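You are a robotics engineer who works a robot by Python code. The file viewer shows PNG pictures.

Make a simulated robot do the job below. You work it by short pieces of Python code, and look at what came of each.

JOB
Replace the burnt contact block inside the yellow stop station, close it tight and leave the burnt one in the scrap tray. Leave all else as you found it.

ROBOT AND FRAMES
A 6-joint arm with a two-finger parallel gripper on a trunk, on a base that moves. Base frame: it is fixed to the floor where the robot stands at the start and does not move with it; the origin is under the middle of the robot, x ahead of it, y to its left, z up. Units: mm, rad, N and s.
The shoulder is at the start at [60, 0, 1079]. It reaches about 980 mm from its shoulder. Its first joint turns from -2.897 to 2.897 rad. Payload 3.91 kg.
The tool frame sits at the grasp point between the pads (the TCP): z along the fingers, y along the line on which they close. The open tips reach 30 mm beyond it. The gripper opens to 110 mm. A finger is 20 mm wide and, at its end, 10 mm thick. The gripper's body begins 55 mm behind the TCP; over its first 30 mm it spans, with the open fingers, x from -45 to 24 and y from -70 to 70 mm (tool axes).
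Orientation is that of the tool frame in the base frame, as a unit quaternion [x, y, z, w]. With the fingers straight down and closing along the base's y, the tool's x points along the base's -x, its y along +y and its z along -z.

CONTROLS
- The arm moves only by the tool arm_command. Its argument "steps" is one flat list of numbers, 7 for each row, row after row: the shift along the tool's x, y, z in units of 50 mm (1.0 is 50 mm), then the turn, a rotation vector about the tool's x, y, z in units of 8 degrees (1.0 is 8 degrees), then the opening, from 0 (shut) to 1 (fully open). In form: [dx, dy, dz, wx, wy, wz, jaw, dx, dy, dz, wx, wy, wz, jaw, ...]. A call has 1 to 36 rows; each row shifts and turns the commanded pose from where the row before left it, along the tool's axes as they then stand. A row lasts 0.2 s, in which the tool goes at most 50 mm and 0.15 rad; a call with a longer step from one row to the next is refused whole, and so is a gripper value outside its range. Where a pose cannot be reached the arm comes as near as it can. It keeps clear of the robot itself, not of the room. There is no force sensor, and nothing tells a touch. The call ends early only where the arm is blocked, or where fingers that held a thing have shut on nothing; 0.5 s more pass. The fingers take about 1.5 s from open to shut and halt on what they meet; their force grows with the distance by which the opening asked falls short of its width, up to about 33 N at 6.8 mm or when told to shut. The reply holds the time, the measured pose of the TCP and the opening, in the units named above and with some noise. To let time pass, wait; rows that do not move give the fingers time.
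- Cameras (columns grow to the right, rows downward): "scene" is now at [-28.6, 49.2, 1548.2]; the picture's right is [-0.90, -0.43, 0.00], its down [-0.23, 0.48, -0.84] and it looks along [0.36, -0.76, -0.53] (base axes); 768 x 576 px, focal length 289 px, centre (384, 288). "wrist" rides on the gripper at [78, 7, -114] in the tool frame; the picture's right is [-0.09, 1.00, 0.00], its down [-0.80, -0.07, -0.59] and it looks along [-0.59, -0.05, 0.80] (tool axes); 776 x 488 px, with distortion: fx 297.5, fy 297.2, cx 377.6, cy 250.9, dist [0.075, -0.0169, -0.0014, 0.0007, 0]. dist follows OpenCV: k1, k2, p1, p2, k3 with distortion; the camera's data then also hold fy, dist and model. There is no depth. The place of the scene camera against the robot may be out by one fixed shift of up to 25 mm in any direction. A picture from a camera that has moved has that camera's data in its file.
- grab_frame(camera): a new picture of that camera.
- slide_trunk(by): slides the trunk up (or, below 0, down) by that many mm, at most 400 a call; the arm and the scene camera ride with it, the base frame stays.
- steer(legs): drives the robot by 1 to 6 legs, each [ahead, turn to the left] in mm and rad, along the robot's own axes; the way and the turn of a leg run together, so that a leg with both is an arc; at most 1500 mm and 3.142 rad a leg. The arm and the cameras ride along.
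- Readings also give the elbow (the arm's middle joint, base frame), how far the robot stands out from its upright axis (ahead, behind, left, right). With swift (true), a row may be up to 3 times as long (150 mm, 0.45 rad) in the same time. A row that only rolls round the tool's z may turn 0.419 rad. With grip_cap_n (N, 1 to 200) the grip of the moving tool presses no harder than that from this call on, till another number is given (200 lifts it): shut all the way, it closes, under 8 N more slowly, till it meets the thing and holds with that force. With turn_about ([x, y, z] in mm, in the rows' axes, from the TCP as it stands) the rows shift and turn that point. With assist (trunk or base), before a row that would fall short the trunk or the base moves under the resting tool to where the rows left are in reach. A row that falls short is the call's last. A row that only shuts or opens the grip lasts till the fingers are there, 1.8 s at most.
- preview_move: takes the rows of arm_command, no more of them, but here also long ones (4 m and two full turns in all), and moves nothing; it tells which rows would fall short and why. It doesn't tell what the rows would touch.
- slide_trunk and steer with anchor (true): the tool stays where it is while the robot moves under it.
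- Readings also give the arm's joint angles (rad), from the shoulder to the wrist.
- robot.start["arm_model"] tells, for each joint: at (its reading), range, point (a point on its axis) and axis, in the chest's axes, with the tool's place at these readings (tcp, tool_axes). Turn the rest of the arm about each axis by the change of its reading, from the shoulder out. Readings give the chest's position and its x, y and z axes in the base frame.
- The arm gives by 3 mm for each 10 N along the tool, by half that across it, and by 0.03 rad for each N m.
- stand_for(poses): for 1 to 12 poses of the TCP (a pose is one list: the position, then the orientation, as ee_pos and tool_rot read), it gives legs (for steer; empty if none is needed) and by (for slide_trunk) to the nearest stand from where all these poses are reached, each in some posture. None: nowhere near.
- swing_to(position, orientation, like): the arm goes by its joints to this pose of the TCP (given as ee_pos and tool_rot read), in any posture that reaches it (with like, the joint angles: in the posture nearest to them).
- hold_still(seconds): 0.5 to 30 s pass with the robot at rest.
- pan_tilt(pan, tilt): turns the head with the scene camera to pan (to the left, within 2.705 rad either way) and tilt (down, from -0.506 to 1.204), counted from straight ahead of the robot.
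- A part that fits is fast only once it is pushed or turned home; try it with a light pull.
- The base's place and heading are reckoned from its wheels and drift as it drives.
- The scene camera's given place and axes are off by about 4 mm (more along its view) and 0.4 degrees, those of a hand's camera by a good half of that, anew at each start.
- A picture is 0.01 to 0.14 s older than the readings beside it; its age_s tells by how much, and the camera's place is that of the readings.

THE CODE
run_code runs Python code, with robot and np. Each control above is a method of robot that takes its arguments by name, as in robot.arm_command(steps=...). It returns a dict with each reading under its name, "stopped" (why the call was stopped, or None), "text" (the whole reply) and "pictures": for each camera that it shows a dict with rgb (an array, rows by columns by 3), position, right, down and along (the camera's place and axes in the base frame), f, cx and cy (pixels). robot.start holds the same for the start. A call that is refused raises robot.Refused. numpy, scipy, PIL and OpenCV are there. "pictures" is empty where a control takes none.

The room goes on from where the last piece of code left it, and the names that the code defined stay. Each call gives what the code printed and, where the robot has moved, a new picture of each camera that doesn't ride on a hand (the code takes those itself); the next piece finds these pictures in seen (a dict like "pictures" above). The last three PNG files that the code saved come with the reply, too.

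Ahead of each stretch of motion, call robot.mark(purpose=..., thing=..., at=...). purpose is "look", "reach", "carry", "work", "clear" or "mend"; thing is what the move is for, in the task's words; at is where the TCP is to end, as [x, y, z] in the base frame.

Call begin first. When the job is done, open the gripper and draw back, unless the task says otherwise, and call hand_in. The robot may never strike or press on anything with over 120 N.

Request:
begin()

```text
The code runs in /workdir/runs/start0.
clock: 0.0
ee_pos: [115.6, -435.9, 1017.7]
tool_rot: [0.0, 1.0, 0.0, 0.001]
finger_gap: 109.9
joint angles: [1.445, 0.281, 0.0, 2.059, 0.0, 0.801, -1.445]
elbow: [77.6, -146.0, 1453.4]
trunk travel left (down, up): [-504.0, 106.0]
robot x, y, heading: [-0.4, 1.4, -0.0]
stands out: [260.0, 260.0, 263.0, 506.0]
chest position: [-0.1, 0.2, 1078.5]
chest axes: [[1.0, 0.0, 0.0], [0.0, 1.0, 0.0], [0.0, 0.0, 1.0]]
head pan, tilt: [-1.126, 0.564]
at 0 s; pictures: scene
```

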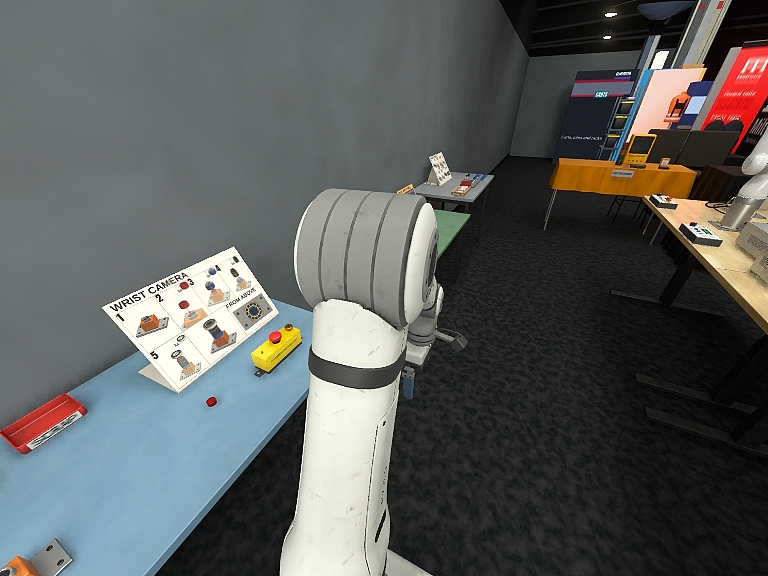

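```python
import json
from PIL import Image
s=robot.start
for k,v in s.items():
    if k!='pictures': print(k, v)
for c,p in s['pictures'].items():
    print(c,{k:v for k,v in p.items() if k!='rgb'})
r=robot.grab_frame(camera='wrist')
p=r['pictures']['wrist']
print({k:v for k,v in p.items() if k!='rgb'})
Image.fromarray(p['rgb']).save('w0.png')
im=Image.fromarray(s['pictures']['scene']['rgb'])
im.crop((0,220,384,576)).resize((1152,1068),Image.LANCZOS).save('s0.png')
```

```text
stopped None
text clock: 0.0
ee_pos: [115.6, -435.9, 1017.7]
tool_rot: [0.0, 1.0, 0.0, 0.001]
finger_gap: 109.9
joint angles: [1.445, 0.281, 0.0, 2.059, 0.0, 0.801, -1.445]
elbow: [77.6, -146.0, 1453.4]
trunk travel left (down, up): [-504.0, 106.0]
robot x, y, heading: [-0.4, 1.4, -0.0]
stands out: [260.0, 260.0, 263.0, 506.0]
chest position: [-0.1, 0.2, 1078.5]
chest axes: [[1.0, 0.0, 0.0], [0.0, 1.0, 0.0], [0.0, 0.0, 1.0]]
head pan, tilt: [-1.126, 0.564]
clock 0.0
ee_pos [115.6, -435.9, 1017.7]
tool_rot [0.0, 1.0, 0.0, 0.001]
finger_gap 109.9
joint angles [1.445, 0.281, 0.0, 2.059, 0.0, 0.801, -1.445]
elbow [77.6, -146.0, 1453.4]
trunk travel left (down, up) [-504.0, 106.0]
robot x, y, heading [-0.4, 1.4, -0.0]
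stands out [260.0, 260.0, 263.0, 506.0]
chest position [-0.1, 0.2, 1078.5]
chest axes [[1.0, 0.0, 0.0], [0.0, 1.0, 0.0], [0.0, 0.0, 1.0]]
head pan, tilt [-1.126, 0.564]
arm_model {'at': [1.44461, 0.281, 0.0, 2.05984, 0.0, 0.80076, -1.44443], 'range': [[-2.86234, 2.86234], [-1.46608, 2.05949], [0.0, 0.0], [0.03491, 2.56563], [-2.86234, 2.86234], [-2.00713, 2.00713], [-3.00197, 3.00197]], 'point': [[60.0, 0.0, -159.8], [60.0, 0.0, 0.2], [64.2, -33.0, 115.4], [78.6, -146.0, 374.0], [92.6, -256.5, 318.7], [115.3, -435.6, 143.5], [115.3, -435.6, 73.5]], 'axis': [[0.0, 0.0, -1.0], [0.992, 0.1259, 0.0], [0.0, 0.0, 0.0], [0.992, 0.1259, 0.0], [0.0904, -0.7122, -0.6962], [0.992, 0.1259, -0.0001], [-0.0001, 0.0001, -1.0]], 'slides': [False, False, False, False, False, False, False], 'tcp': [115.3, -435.6, -61.5], 'tool_axes': [[-1.0, 0.0001, 0.0001], [0.0001, 1.0, 0.0001], [-0.0001, 0.0001, -1.0]]}
scene {'position': array([ -28.6,   49.2, 1548.2]), 'right': array([-0.9026, -0.4305,  0.    ]), 'down': array([-0.2303,  0.4828, -0.8449]), 'along': array([ 0.3638, -0.7626, -0.5349]), 'f': 289.1, 'cx': 384.0, 'cy': 288.0, 'age_s': 0.03}
wrist {'position': array([  37.6, -430. , 1130. ]), 'right': array([8.790e-02, 9.961e-01, 5.000e-04]), 'down': array([ 0.801 , -0.0709,  0.5945]), 'along': array([ 0.5922, -0.0519, -0.8041]), 'f': 297.5, 'cx': 377.6, 'cy': 250.9, 'fy': 297.2, 'dist': array([ 0.075 , -0.0169, -0.0014,  0.0007,  0.    ]), 'model': 'radial', 'age_s': 0.031}
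{'position': array([  37.6, -430. , 1130. ]), 'right': array([8.790e-02, 9.961e-01, 5.000e-04]), 'down': array([ 0.801 , -0.0709,  0.5945]), 'along': array([ 0.5922, -0.0519, -0.8041]), 'f': 297.5, 'cx': 377.6, 'cy': 250.9, 'fy': 297.2, 'dist': array([ 0.075 , -0.0169, -0.0014,  0.0007,  0.    ]), 'model': 'radial', 'age_s': 0.031}
at 0 s; pictures: w0.png, s0.png
```

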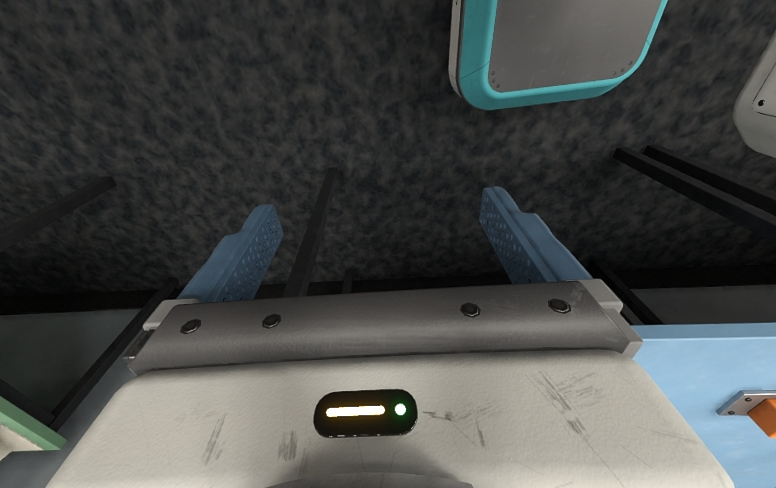

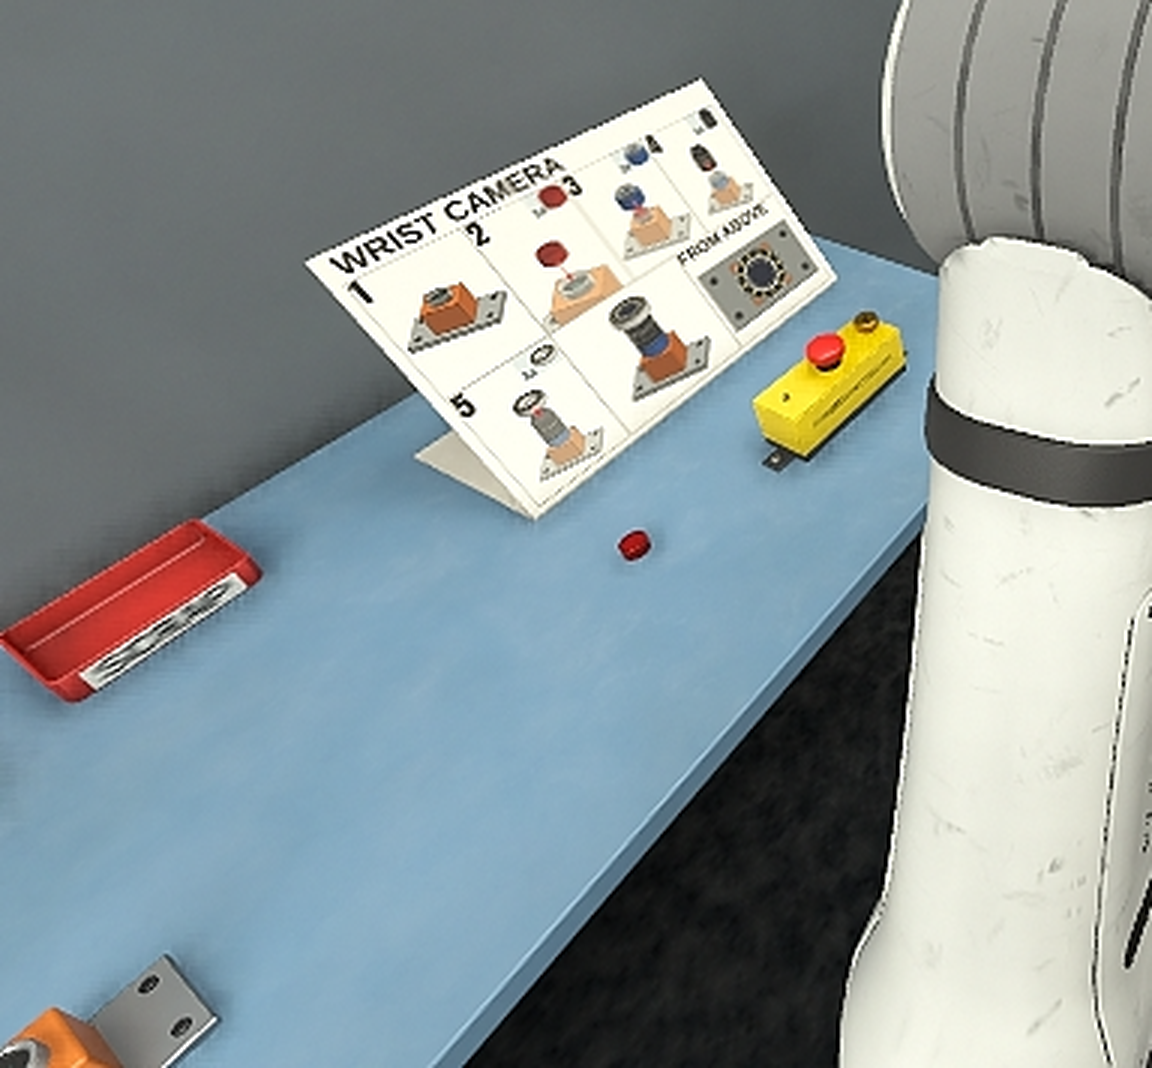

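```python
robot.mark(purpose='look', thing='table with the yellow stop station', at=s['ee_pos'])
r=robot.pan_tilt(pan=-0.1, tilt=0.75)
print(r['text'])
def save(p,name,crop=None,k=1):
    im=Image.fromarray(p['rgb'])
    if crop: im=im.crop(crop)
    if k!=1: im=im.resize((int(im.width*k),int(im.height*k)),Image.LANCZOS)
    im.save(name)
S0=s['pictures']['scene']
S1=robot.grab_frame(camera='scene')['pictures']['scene']
save(S1,'s1.png',k=2)
```

```text
clock: 1.7
ee_pos: [115.6, -435.9, 1017.7]
tool_rot: [0.0, 1.0, 0.0, 0.001]
finger_gap: 109.9
joint angles: [1.445, 0.281, 0.0, 2.059, 0.0, 0.801, -1.445]
elbow: [77.6, -146.0, 1453.4]
trunk travel left (down, up): [-504.0, 106.0]
robot x, y, heading: [-0.4, 1.4, -0.0]
stands out: [260.0, 260.0, 263.0, 506.0]
chest position: [-0.1, 0.2, 1078.5]
chest axes: [[1.0, 0.0, 0.0], [0.0, 1.0, 0.0], [0.0, 0.0, 1.0]]
head pan, tilt: [-0.099, 0.75]
at 2 s; pictures: scene, s1.png
```

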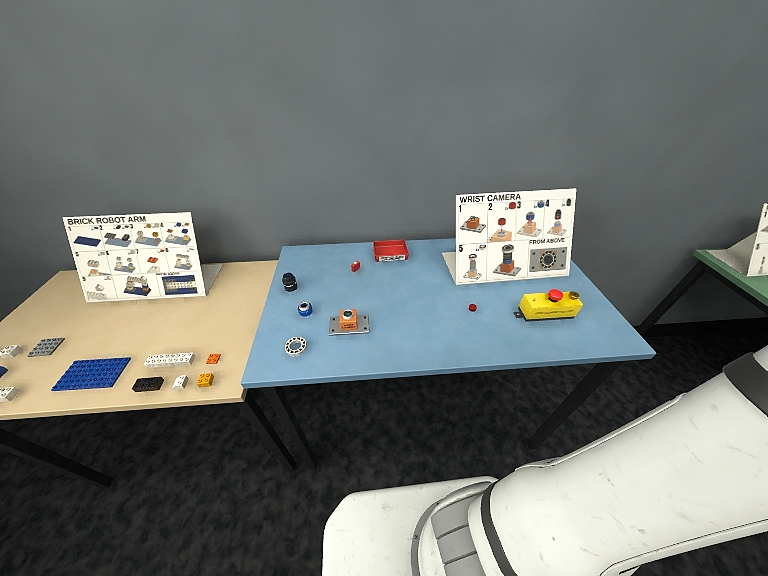

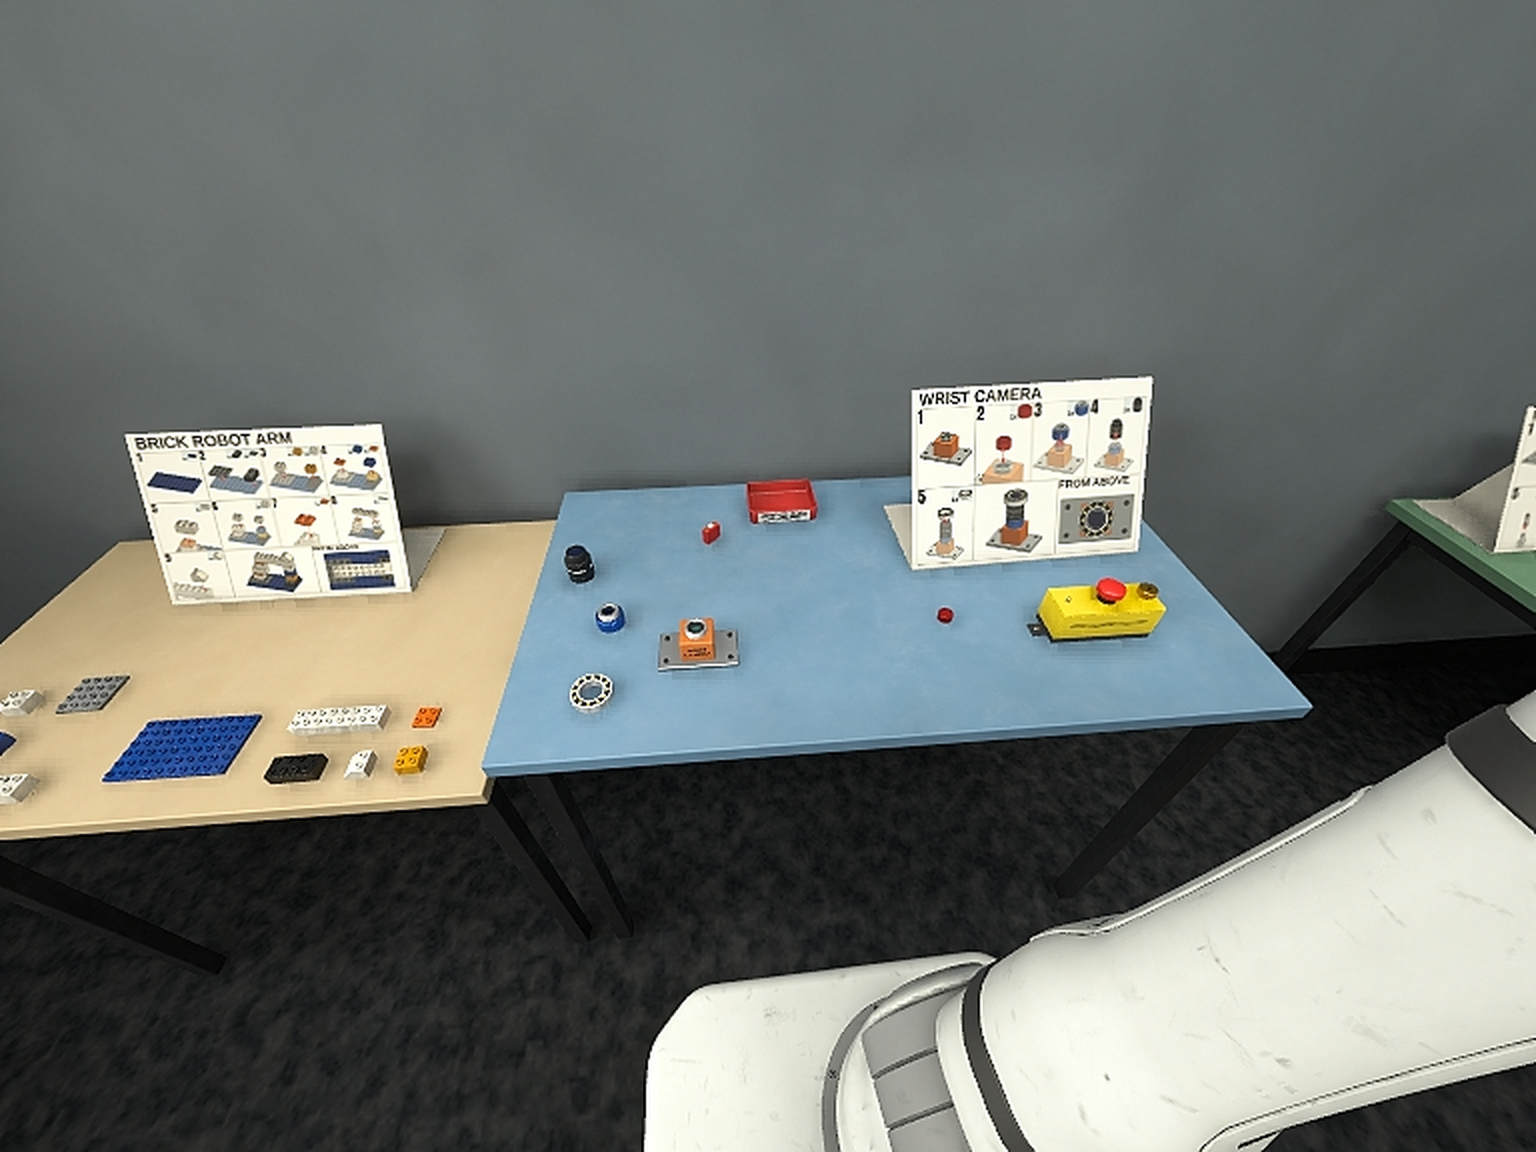

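```python
print({k:v for k,v in S1.items() if k!='rgb'})
def avg(cam,n=6):
    ps=[robot.grab_frame(camera=cam)['pictures'][cam] for i in range(n)]
    p=dict(ps[-1]); p['rgb']=np.mean([q['rgb'].astype(float) for q in ps],0).round().astype(np.uint8); return p
S1=avg('scene')
save(S1,'a.png',crop=(500,270,600,335),k=12)
save(S1,'b.png',crop=(330,225,430,290),k=12)
save(S0,'c.png',crop=(230,310,330,385),k=12)
import cv2
def ray(p,u,v):
    if 'dist' in p:
        K=np.array([[p['f'],0,p['cx']],[0,p['fy'],p['cy']],[0,0,1]])
        x,y=cv2.undistortPointsIter(np.array([[[u,v]]],float),K,np.array(p['dist']),None,None,(3,100,1e-9))[0,0]
    else:
        x,y=(u-p['cx'])/p['f'],(v-p['cy'])/p['f']
    d=np.array(p['along'])+x*np.array(p['right'])+y*np.array(p['down'])
    return np.array(p['position'],float),d/np.linalg.norm(d)
def onz(p,u,v,z):
    o,d=ray(p,u,v); return o+d*(z-o[2])/d[2]
def tri(*obs):
    A=np.zeros((3,3));b=np.zeros(3);rs=[]
    for p,u,v in obs:
        o,d=ray(p,u,v);M=np.eye(3)-np.outer(d,d);A+=M;b+=M@o;rs.append((o,M))
    x=np.linalg.solve(A,b)
    return x,[round(float(np.linalg.norm(M@(x-o))),2) for o,M in rs]
def proj(p,X):
    X=np.atleast_2d(np.array(X,float))-p['position']
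    c=np.stack([X@p['right'],X@p['down'],X@p['along']],1)
    if 'dist' in p:
        K=np.array([[p['f'],0,p['cx']],[0,p['fy'],p['cy']],[0,0,1]])
        return cv2.projectPoints(c,np.zeros(3),np.zeros(3),K,np.array(p['dist']))[0][:,0]
    return np.stack([p['cx']+p['f']*c[:,0]/c[:,2],p['cy']+p['f']*c[:,1]/c[:,2]],1)
W0=p
np.set_printoptions(precision=2,suppress=True)
print(tri((S1,369.5,333),(S0,72,560),(W0,716,413)))
for z in (750,800,850):
    print(z,[onz(S1,u,v,z) for u,v in [(242,384),(655,353),(283,246),(527,321),(574,317),(355,270),(391,260)]])
```

```text
{'position': array([  25. ,  139.8, 1528.3]), 'right': array([-0.099 , -0.9951,  0.    ]), 'down': array([-0.6783,  0.0675, -0.7317]), 'along': array([ 0.7281, -0.0724, -0.6817]), 'f': 289.1, 'cx': 384.0, 'cy': 288.0, 'age_s': 0.044}
(array([599.81, 119.92, 833.55]), [23.01, 24.62, 47.33])
750 [array([489.19, 509.13, 750.  ]), array([ 469.05, -770.77,  750.  ]), array([1189.92,  498.84,  750.  ]), array([ 636.99, -426.63,  750.  ]), array([ 638.28, -601.93,  750.  ]), array([979.63, 168.21, 750.  ]), array([1033.37,    8.52,  750.  ])]
800 [array([459.37, 485.4 , 800.  ]), array([ 440.52, -712.27,  800.  ]), array([1115.08,  475.78,  800.  ]), array([ 597.67, -390.24,  800.  ]), array([ 598.88, -554.28,  800.  ]), array([918.3 , 166.38, 800.  ]), array([968.59,  16.95, 800.  ])]
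850 [array([429.55, 461.68, 850.  ]), array([ 411.99, -653.77,  850.  ]), array([1040.24,  452.71,  850.  ]), array([ 558.36, -353.85,  850.  ]), array([ 559.48, -506.63,  850.  ]), array([856.97, 164.56, 850.  ]), array([903.81,  25.39, 850.  ])]
at 2 s; pictures: a.png, b.png, c.png
```

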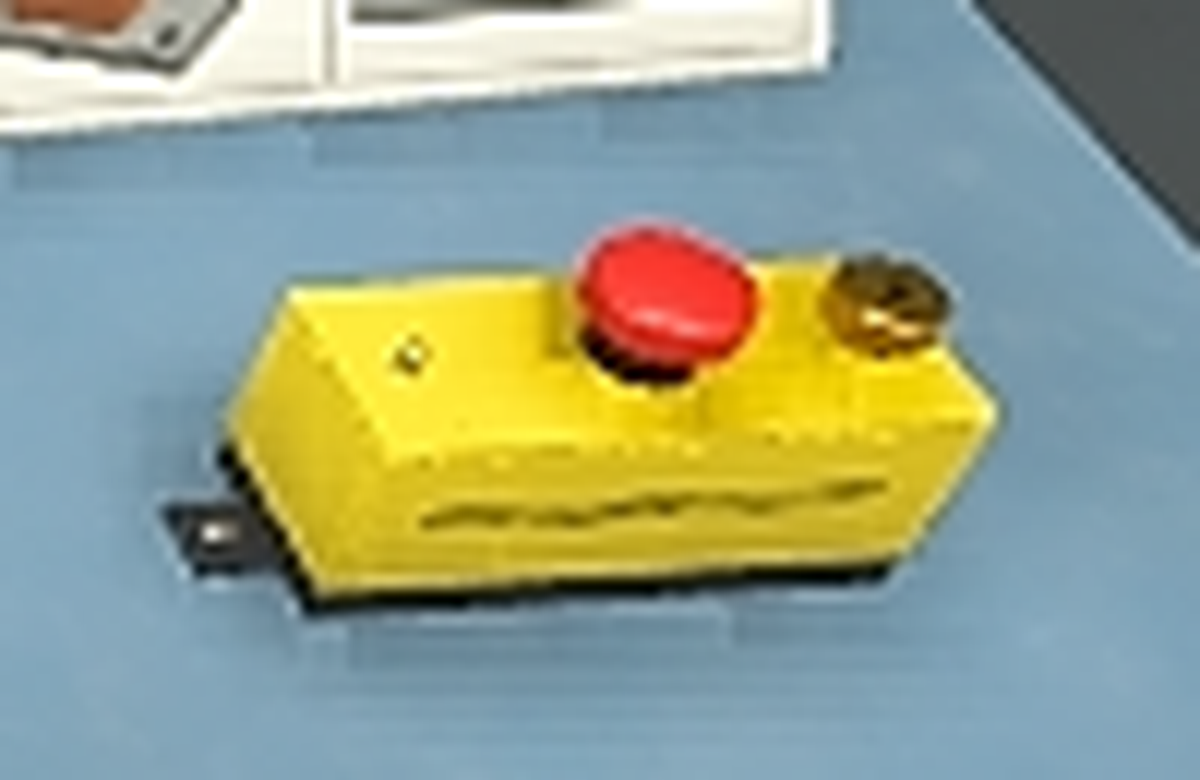

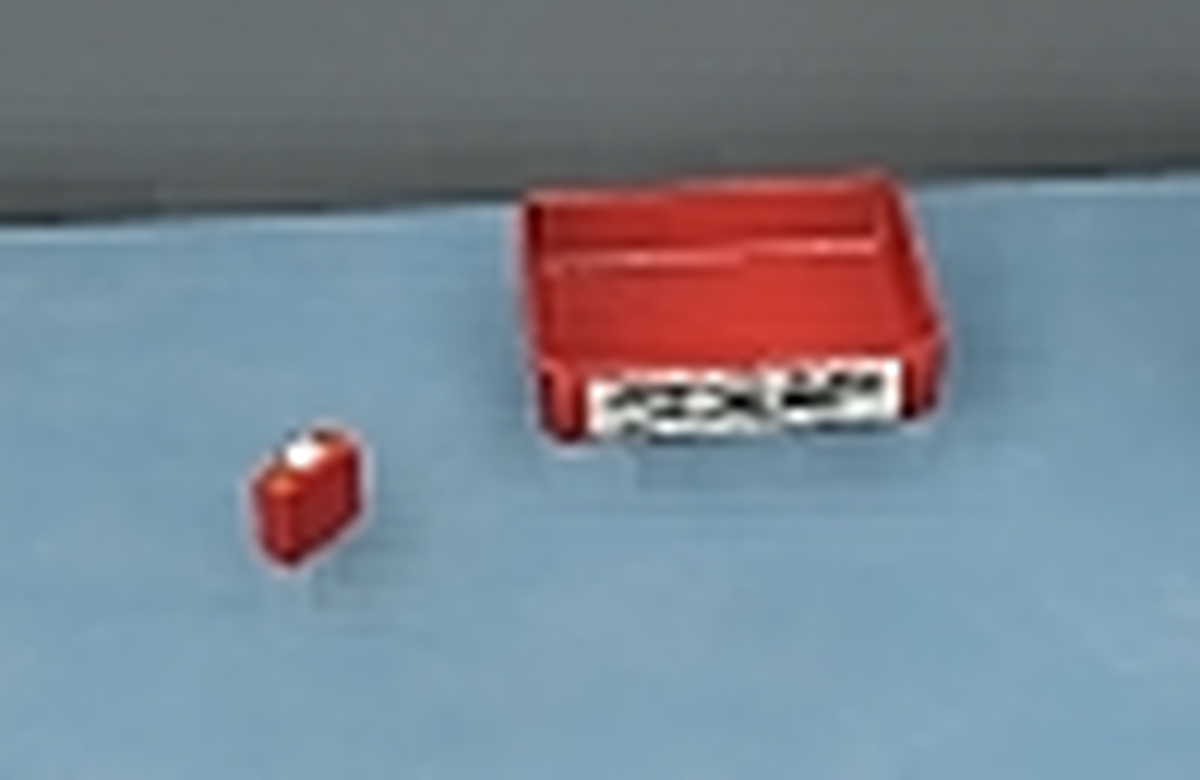

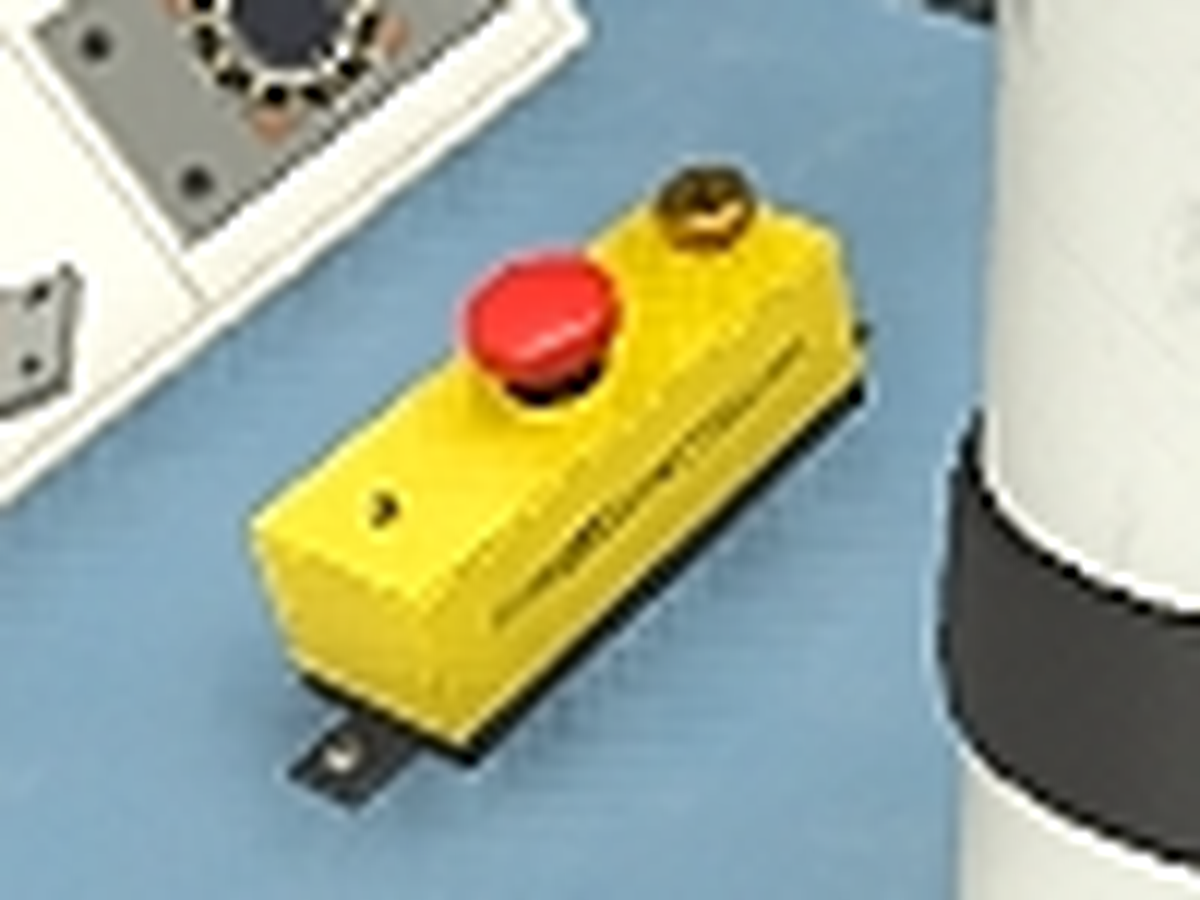

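```python
print(tri((S1,369.5,332),(S0,72,560),(W0,739,391)))
print(tri((S1,368,315),(S0,55,538),(W0,716,413)))
print(tri((S1,500+410/12-.5,270+357/12-.5),(S0,230+385/12-.5,310+510/12-.5)))
print(tri((S1,500+213/12-.5,270+530/12-.5),(S0,230+340/12-.5,310+755/12-.5)))
print(tri((S1,472.3,307.5),(S0,211,401.5)))
save(W0,'a.png',crop=(676,360,776,450),k=10)
save(S1,'b.png',crop=(310,290,390,350),k=12)
save(S0,'c.png',crop=(0,516,90,576),k=12)
```

```text
(array([581.5 , 128.32, 835.66]), [5.09, 8.78, 13.52])
(array([650.29, 127.06, 837.38]), [6.4, 7.97, 14.35])
(array([ 602.37, -380.14,  895.32]), [1.8, 1.8])
(array([ 599.95, -345.54,  837.52]), [0.58, 0.58])
(array([ 634.49, -207.87,  843.41]), [1.11, 1.11])
at 2 s; pictures: a.png, b.png, c.png
```

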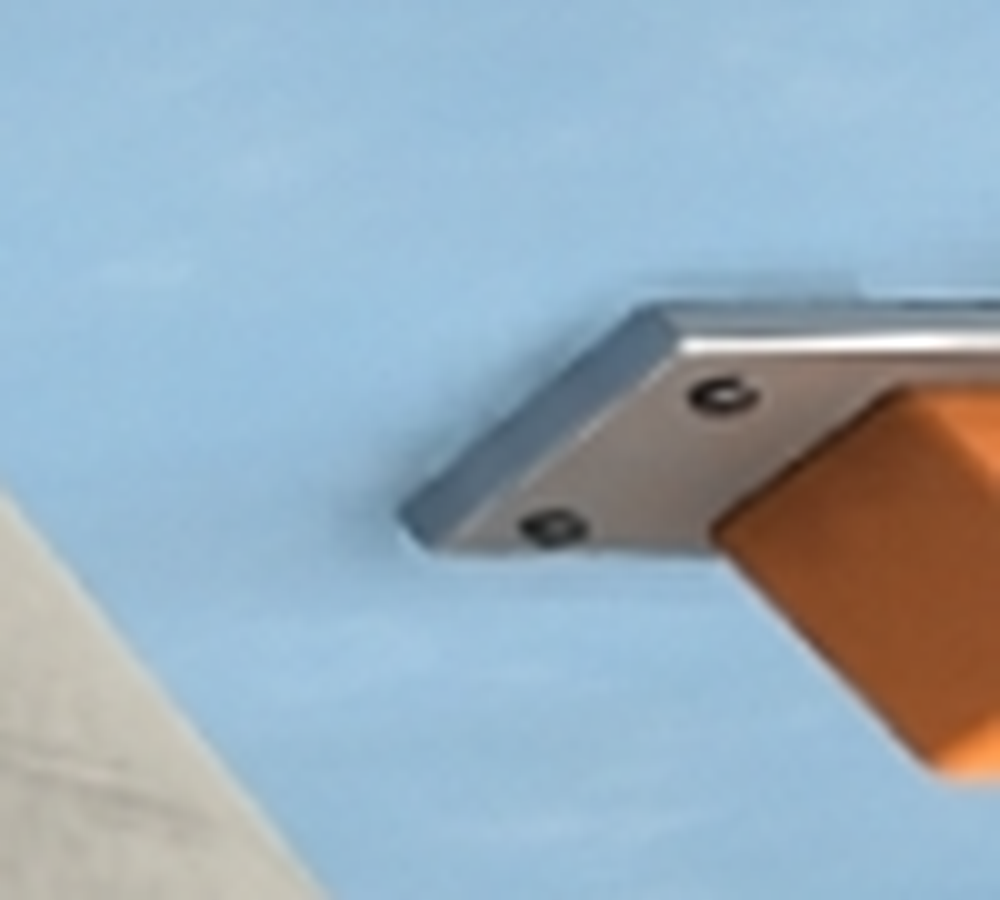

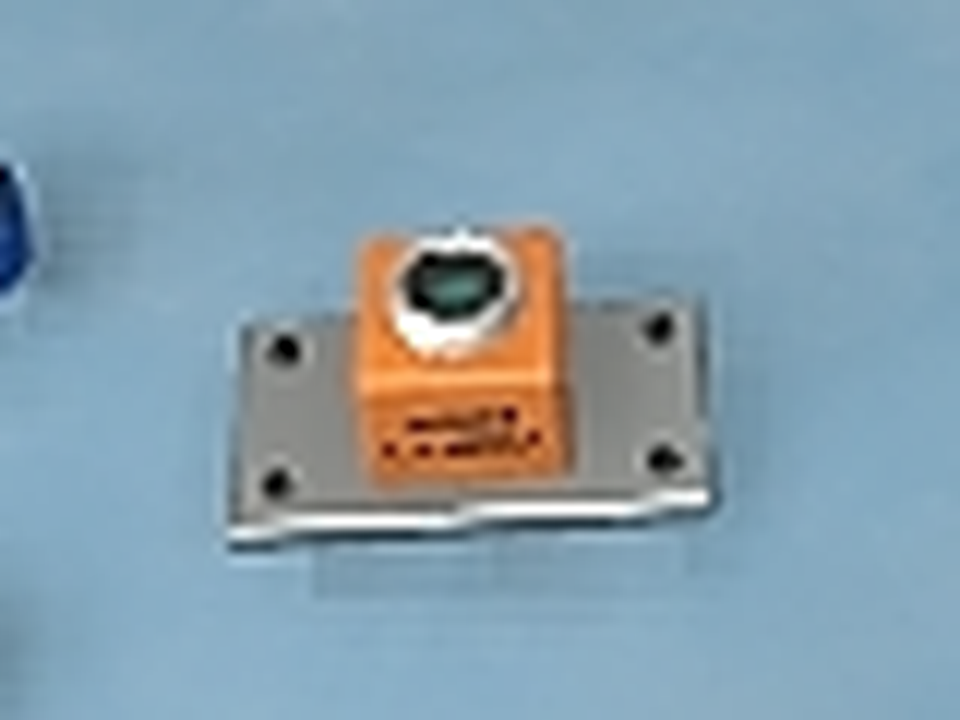

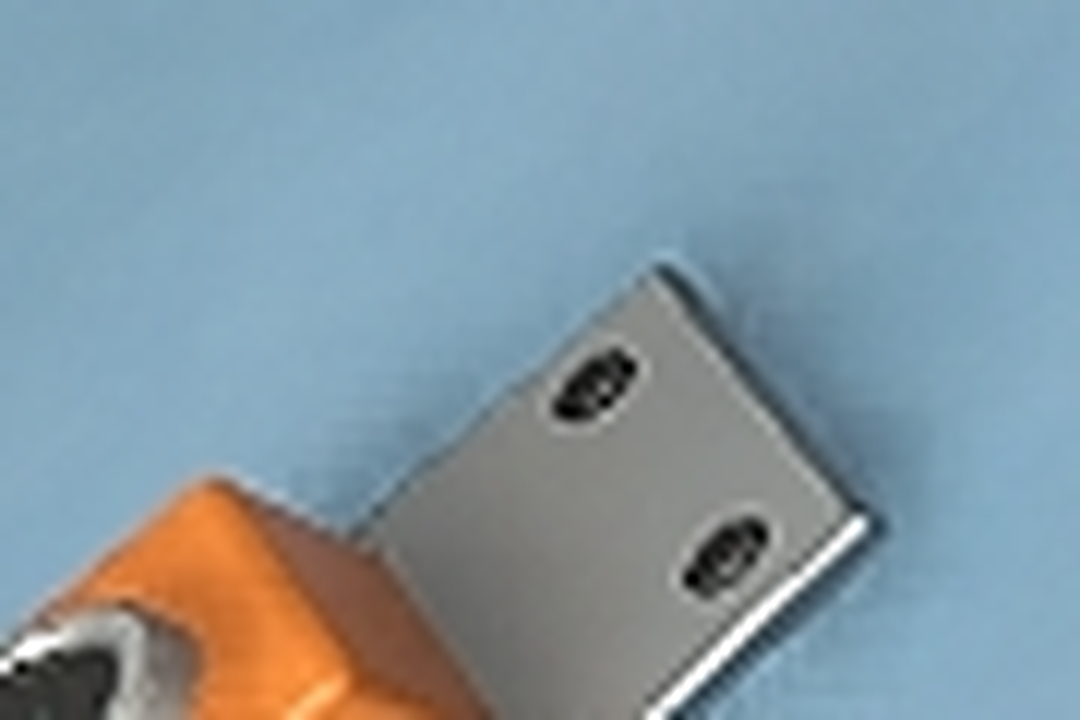

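```python
from scipy.spatial.transform import Rotation as Rot
z=830
for n,(u,v) in dict(edgeL=(242,384),edgeR=(655,353),block=(355.5,269.5),trayfl=(376,261),trayfr=(407,259),cardL=(456,285),cardR=(569,276),red=(472,309)).items(): print(n,onz(S1,u,v,z))
print('tray back',onz(S1,374,241,z+30),onz(S1,404,239.5,z+30))
print('card top',tri((S1,456,195),(S0,102,306)),tri((S1,576,188.5),(S0,234,246.5)))
print('nut',tri((S1,500+887/12-.5,270+290/12-.5),(S0,230+705/12-.5,310+197/12-.5)))
print('btn',tri((S1,500+668/12-.5,270+285/12-.5),(S0,230+542/12-.5,310+310/12-.5)))
def Rdown(yaw=0,lean=0):
    # yaw about base z; lean>0 : fingers point forward (away from the camera side)
    R0=Rot.from_quat([0,1,0,0])
    return Rot.from_euler('z',yaw)*Rot.from_euler('y',-lean)*R0
q=list(Rdown().as_quat())
print(robot.stand_for(poses=[[605,-510,925]+q,[605,-510,1020]+q,[605,-445,870]+q,[885,165,870]+q,[970,20,880]+list(Rdown(0,0.3).as_quat())]))
print(robot.stand_for(poses=[[605,-510,925]+q,[605,-510,1020]+q,[605,-445,870]+q,[885,165,870]+q,[970,20,880]+q]))
```

```text
edgeL [441.48 471.17 830.  ]
edgeR [ 423.4  -677.17  830.  ]
block [884.31 163.32 830.  ]
trayfl [929.16  81.55 830.  ]
trayfr [929.89 -41.96 830.  ]
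cardL [ 760.98 -192.65  830.  ]
cardR [ 767.87 -623.53  830.  ]
red [ 641.43 -212.18  830.  ]
tray back [1024.7    81.66  860.  ] [1023.41  -42.61  860.  ]
card top (array([ 917.17, -191.2 , 1096.34]), [0.07, 0.07]) (array([ 925.78, -621.55, 1093.99]), [1.85, 1.85])
nut (array([ 610.07, -512.14,  898.95]), [1.94, 1.94])
btn (array([ 607.3 , -446.26,  909.61]), [2.02, 2.02])
{'stopped': None, 'text': 'legs: [[225.0, 0.0]]\nby: 0.0', 'legs': [[225.0, 0.0]], 'by': 0.0, 'pictures': {}}
{'stopped': None, 'text': 'legs: [[300.0, 0.0]]\nby: 100.0', 'legs': [[300.0, 0.0]], 'by': 100.0, 'pictures': {}}
at 2 s; pictures: scene
```

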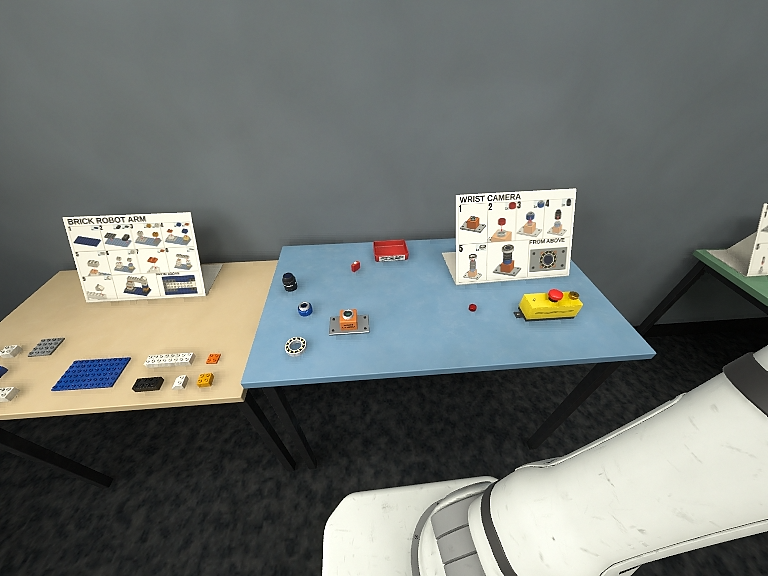

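```python
for uv in [(323,570),(324,530),(345,494),(495,477)]: print(onz(S1,*uv,915))
print([onz(W0,u,v,915) for u,v in [(735,110),(745,140),(775,156)]])
print([onz(W0,u,v,300) for u,v in [(460,20),(470,100),(620,88),(665,10)]])
print([onz(W0,u,v,830) for u,v in [(645,340),(775,337)]])
print([onz(W0,u,v,0) for u,v in [(333,170),(620,152),(650,148)]])
```

```text
[ 63.39 229.2  915.  ]
[110.7  230.14 915.  ]
[156.59 195.84 915.  ]
[155.4  -77.14 915.  ]
[array([ 106.02, -209.69,  915.  ]), array([ 126.4 , -192.23,  915.  ]), array([ 139.96, -166.13,  915.  ])]
[array([  50.49, -253.5 ,  300.  ]), array([ 205.74, -214.78,  300.  ]), array([220.26, 132.63, 300.  ]), array([ 82.93, 164.53, 300.  ])]
[array([462.46, -60.64, 830.  ]), array([466.27, 112.77, 830.  ])]
[array([ 462.57, -642.05,    0.  ]), array([500.73, 419.22,   0.  ]), array([497.56, 516.27,   0.  ])]
at 2 s; pictures: none, as the robot has not moved
```

```python
robot.mark(purpose='reach', thing='yellow stop station', at=[97,-484,1018])
r=robot.steer(legs=[[190,-0.45]])
print(r['text'],r['stopped'])
S2=avg('scene',3)
save(S2,'a.png',k=2)
```

```text
clock: 4.0
ee_pos: [89.6, -474.5, 1018.6]
tool_rot: [0.222, 0.975, 0.0, 0.0]
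finger_gap: 109.9
joint angles: [1.445, 0.281, 0.0, 2.059, 0.0, 0.801, -1.445]
elbow: [182.1, -199.3, 1452.1]
trunk travel left (down, up): [-504.0, 106.0]
robot x, y, heading: [173.0, -32.8, -0.446]
stands out: [260.0, 260.0, 263.0, 506.0]
chest position: [174.6, -32.0, 1078.9]
chest axes: [[0.9008, -0.4343, -0.0002], [0.4343, 0.9008, 0.0002], [0.0001, -0.0003, 1.0]]
head pan, tilt: [-0.099, 0.75] None
at 4 s; pictures: scene, a.png
```

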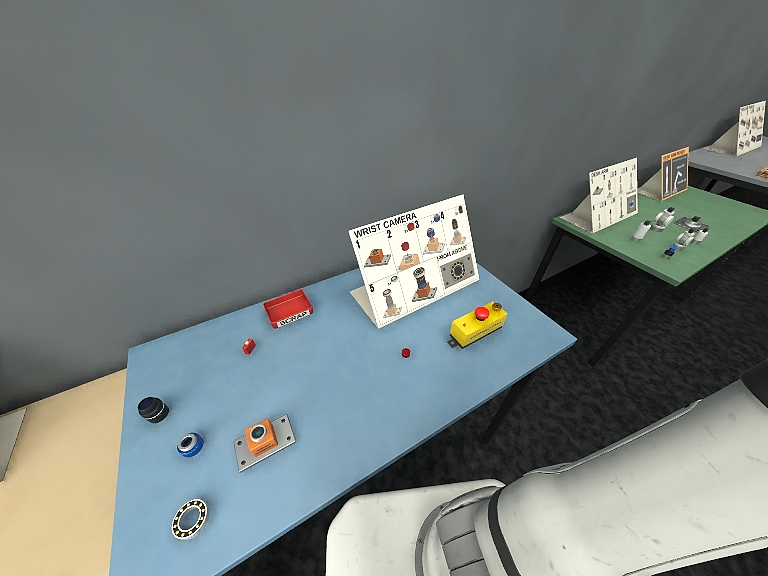

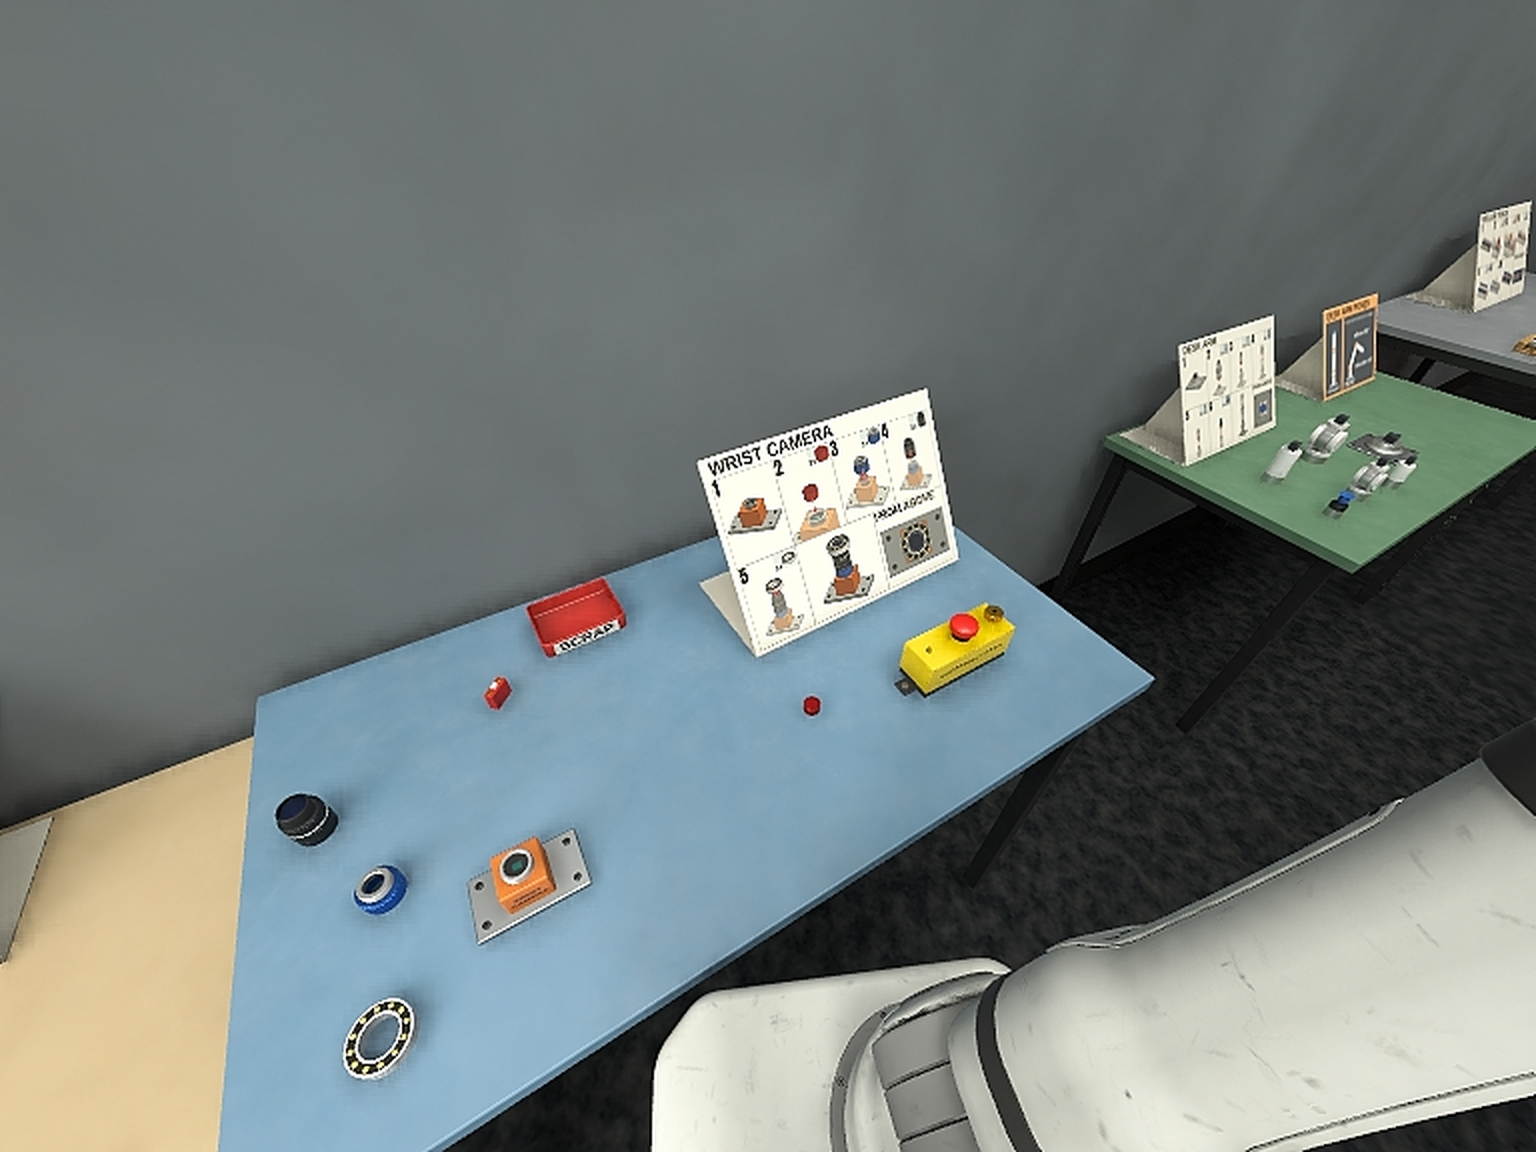

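```python
print('nut',tri((S1,500+887/12-.5,270+290/12-.5),(S2,497,305)), 'tab',tri((S1,500+213/12-.5,270+530/12-.5),(S2,452.3,343)))
st={}
def sync(r):
    st['p']=np.array(r['ee_pos'],float); st['R']=Rot.from_quat(r['tool_rot'])
sync(r); st['jaw']=1.0; last=r
def yaw_of(R):
    x=R.as_matrix()[:,0]; return np.arctan2(-x[1],-x[0])
def show(r):
    R=Rot.from_quat(r['tool_rot'])
    print('t',r['clock'],'pos',r['ee_pos'],'cmd',st['p'],'yaw %.3f'%yaw_of(R),'z',np.round(R.as_matrix()[:2,2],4).tolist(),'rerr',np.round((R*st['R'].inv()).as_rotvec(),4).tolist(),'gap',r['finger_gap'],'j',r['joint angles'],'stop',r['stopped'])
def rows_from(poses,p=None,R=None):
    p=st['p'] if p is None else p; R=st['R'] if R is None else R
    rows=[]
    for (p2,R2,j) in poses:
        d=R.inv().apply(np.array(p2,float)-p)/50; w=(R.inv()*R2).as_rotvec()/np.radians(8)
        rows.append([*map(float,d),*map(float,w),float(j)]); p=np.array(p2,float);R=R2
    return rows
def seg(p0,R0,j0,p1,R1,j1,v=40,w=0.14):
    p0=np.array(p0,float);p1=np.array(p1,float)
    rv=(R1*R0.inv()).as_rotvec()
    n=int(max(1,np.ceil(np.linalg.norm(p1-p0)/v-1e-6),np.ceil(np.linalg.norm(rv)/w-1e-6)))
    return [(p0+(p1-p0)*i/n,Rot.from_rotvec(rv*i/n)*R0,j0+(j1-j0)*i/n) for i in range(1,n+1)]
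def plan(*wps):
    p,R,j=st['p'],st['R'],st['jaw'];out=[]
    for wp in wps:
        p1=wp.get('p',p);R1=wp.get('R',R);j1=wp['gap']/110 if 'gap' in wp else j
        out+=seg(p,R,j,p1,R1,j1,wp.get('v',40),wp.get('w',0.14)); p,R,j=out[-1]
    return out
def run(poses,quiet=False,**kw):
    global last
    for i in range(0,len(poses),36):
        ch=poses[i:i+36]
        r=robot.arm_command(steps=sum(rows_from(ch),[]),**kw)
        st['p'],st['R'],st['jaw']=np.array(ch[-1][0],float),ch[-1][1],ch[-1][2]; last=r
        if r['stopped']:
            print('STOPPED',r['text']); show(r); sync(r); return r
    if not quiet: show(r)
    return r
def go(*wps,**kw): return run(plan(*wps),**kw)
def prev(poses): print(robot.preview_move(steps=sum(rows_from(poses),[]))['text'])
P=plan(dict(p=[570,-490,1020],R=Rdown(-0.45)))
prev(P)
robot.mark(purpose='reach', thing='thumb nut of the yellow stop station', at=[570,-490,1020])
r=run(P)
print(r['text'], list(r['pictures']))
def wr(n=4):
    rs=[robot.grab_frame(camera='wrist') for i in range(n)]
    ps=[x['pictures']['wrist'] for x in rs]
    p=dict(ps[-1]); p['rgb']=np.mean([q['rgb'].astype(float) for q in ps],0).round().astype(np.uint8)
    for k in ('position','right','down','along'): p[k]=np.mean([q[k] for q in ps],0)
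    p['tcp']=np.array(rs[-1].get('ee_pos',last['ee_pos'])); p['quat']=rs[-1].get('tool_rot',last['tool_rot'])
    return p
W1=wr(); save(W1,'a.png',k=2)
```

```text
nut (array([ 564.44, -463.69,  952.32]), [3.63, 3.63]) tab (array([ 566.91, -320.95,  878.85]), [3.39, 3.39])
every row is in reach
t 7.0 pos [571.3, -491.5, 1019.8] cmd [ 570. -490. 1020.] yaw -0.450 z [-0.0019, 0.0004] rerr [0.0004, 0.0019, 0.0003] gap 109.9 j [0.452, 0.513, 0.0, 1.676, -0.002, 0.955, -0.45] stop None
clock: 7.0
ee_pos: [571.3, -491.5, 1019.8]
tool_rot: [0.223, 0.975, 0.0, -0.001]
finger_gap: 109.9
joint angles: [0.452, 0.513, 0.0, 1.676, -0.002, 0.955, -0.45]
elbow: [373.8, -238.3, 1411.0]
joints allow a turn about the tool's z of: [3.316, -2.443]
trunk travel left (down, up): [-504.0, 106.0]
robot x, y, heading: [172.9, -32.7, -0.448]
stands out: [614.0, 260.0, 263.0, 312.0]
chest position: [174.3, -31.9, 1078.9]
chest axes: [[0.9007, -0.4345, 0.0001], [0.4345, 0.9007, 0.0002], [-0.0001, -0.0002, 1.0]]
head pan, tilt: [-0.099, 0.75] []
at 7 s; pictures: scene, a.png
```

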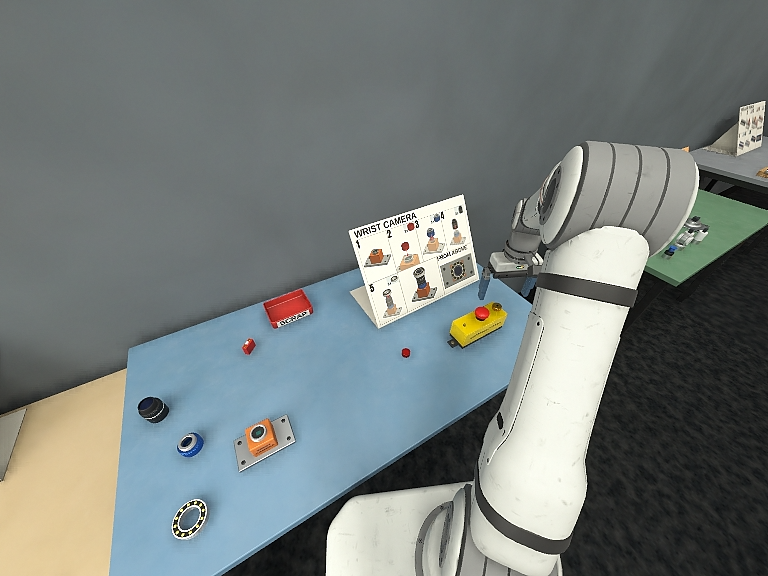

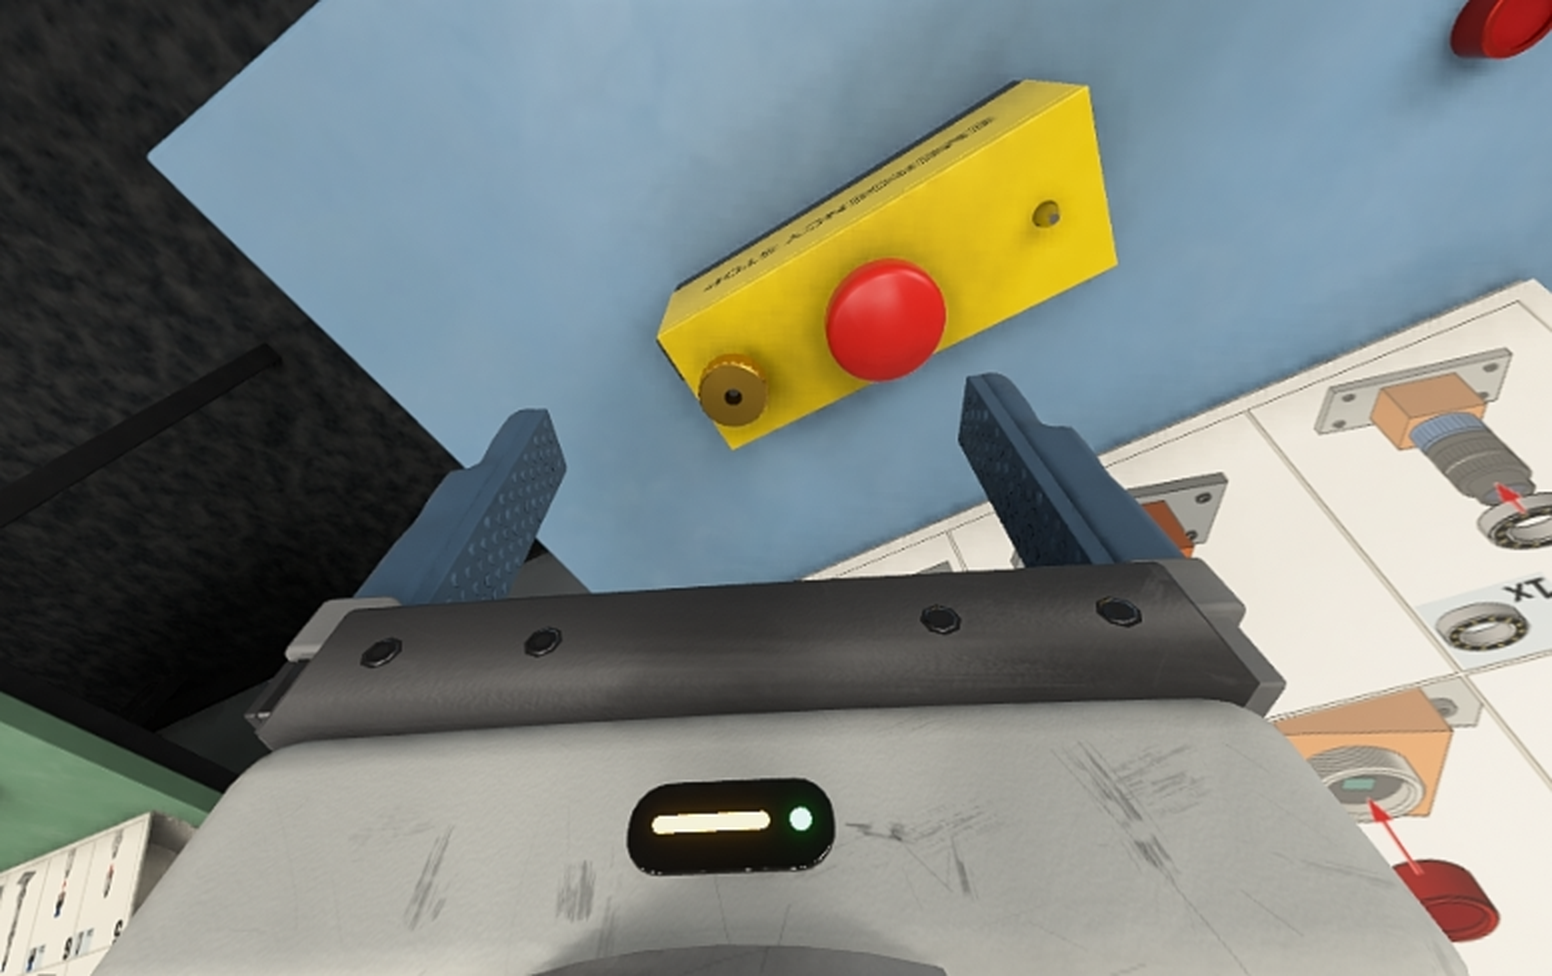

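```python
from PIL import ImageDraw
def zoom(p,name,crop,k,pts=None,lines=None,grid=10,gain=1.0):
    a=p['rgb']
    if gain!=1: a=(255*(a/255.)**(1/gain)).astype(np.uint8)
    im=Image.fromarray(a).crop(crop); im=im.resize((im.width*k,im.height*k),Image.BICUBIC)
    d=ImageDraw.Draw(im)
    f=lambda u,v:((u+.5-crop[0])*k,(v+.5-crop[1])*k)
    if grid:
        for u in range(-(-crop[0]//grid)*grid,crop[2],grid):
            x=f(u,0)[0]; d.line([x,0,x,8],fill='white'); d.text((x+2,8),str(u),fill='white')
        for v in range(-(-crop[1]//grid)*grid,crop[3],grid):
            y=f(0,v)[1]; d.line([0,y,8,y],fill='white'); d.text((10,y-5),str(v),fill='white')
    for u,v in (pts if pts is not None else []):
        x,y=f(u,v); d.line([x-5,y,x+5,y],fill='lime'); d.line([x,y-5,x,y+5],fill='lime')
    for L in (lines or []):
        d.line([c for uv in L for c in f(*uv)],fill='magenta')
    im.save(name)
def uz(crop,k): return lambda x,y:(crop[0]+x/k-.5,crop[1]+y/k-.5)
zoom(W1,'a.png',(320,140,420,235),12)
zoom(W1,'b.png',(480,30,580,140),10)
print(tri((W1,366,198),(S2,497,305)),tri((W1,522.5,106.5),(S2,464.3,325)))
print(tri((W1,73,78),(S2,577,339.5)),tri((W1,766,140),(S2,379,328)))
```

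```text
(array([ 596.89, -521.54,  897.33]), [2.24, 2.24]) (array([ 595.  , -388.14,  891.73]), [3.9, 3.9])
(array([ 407.42, -697.65,  820.7 ]), [5.15, 5.15]) (array([ 755.  , -199.89,  837.51]), [7.53, 7.53])
at 7 s; pictures: a.png, b.png
```

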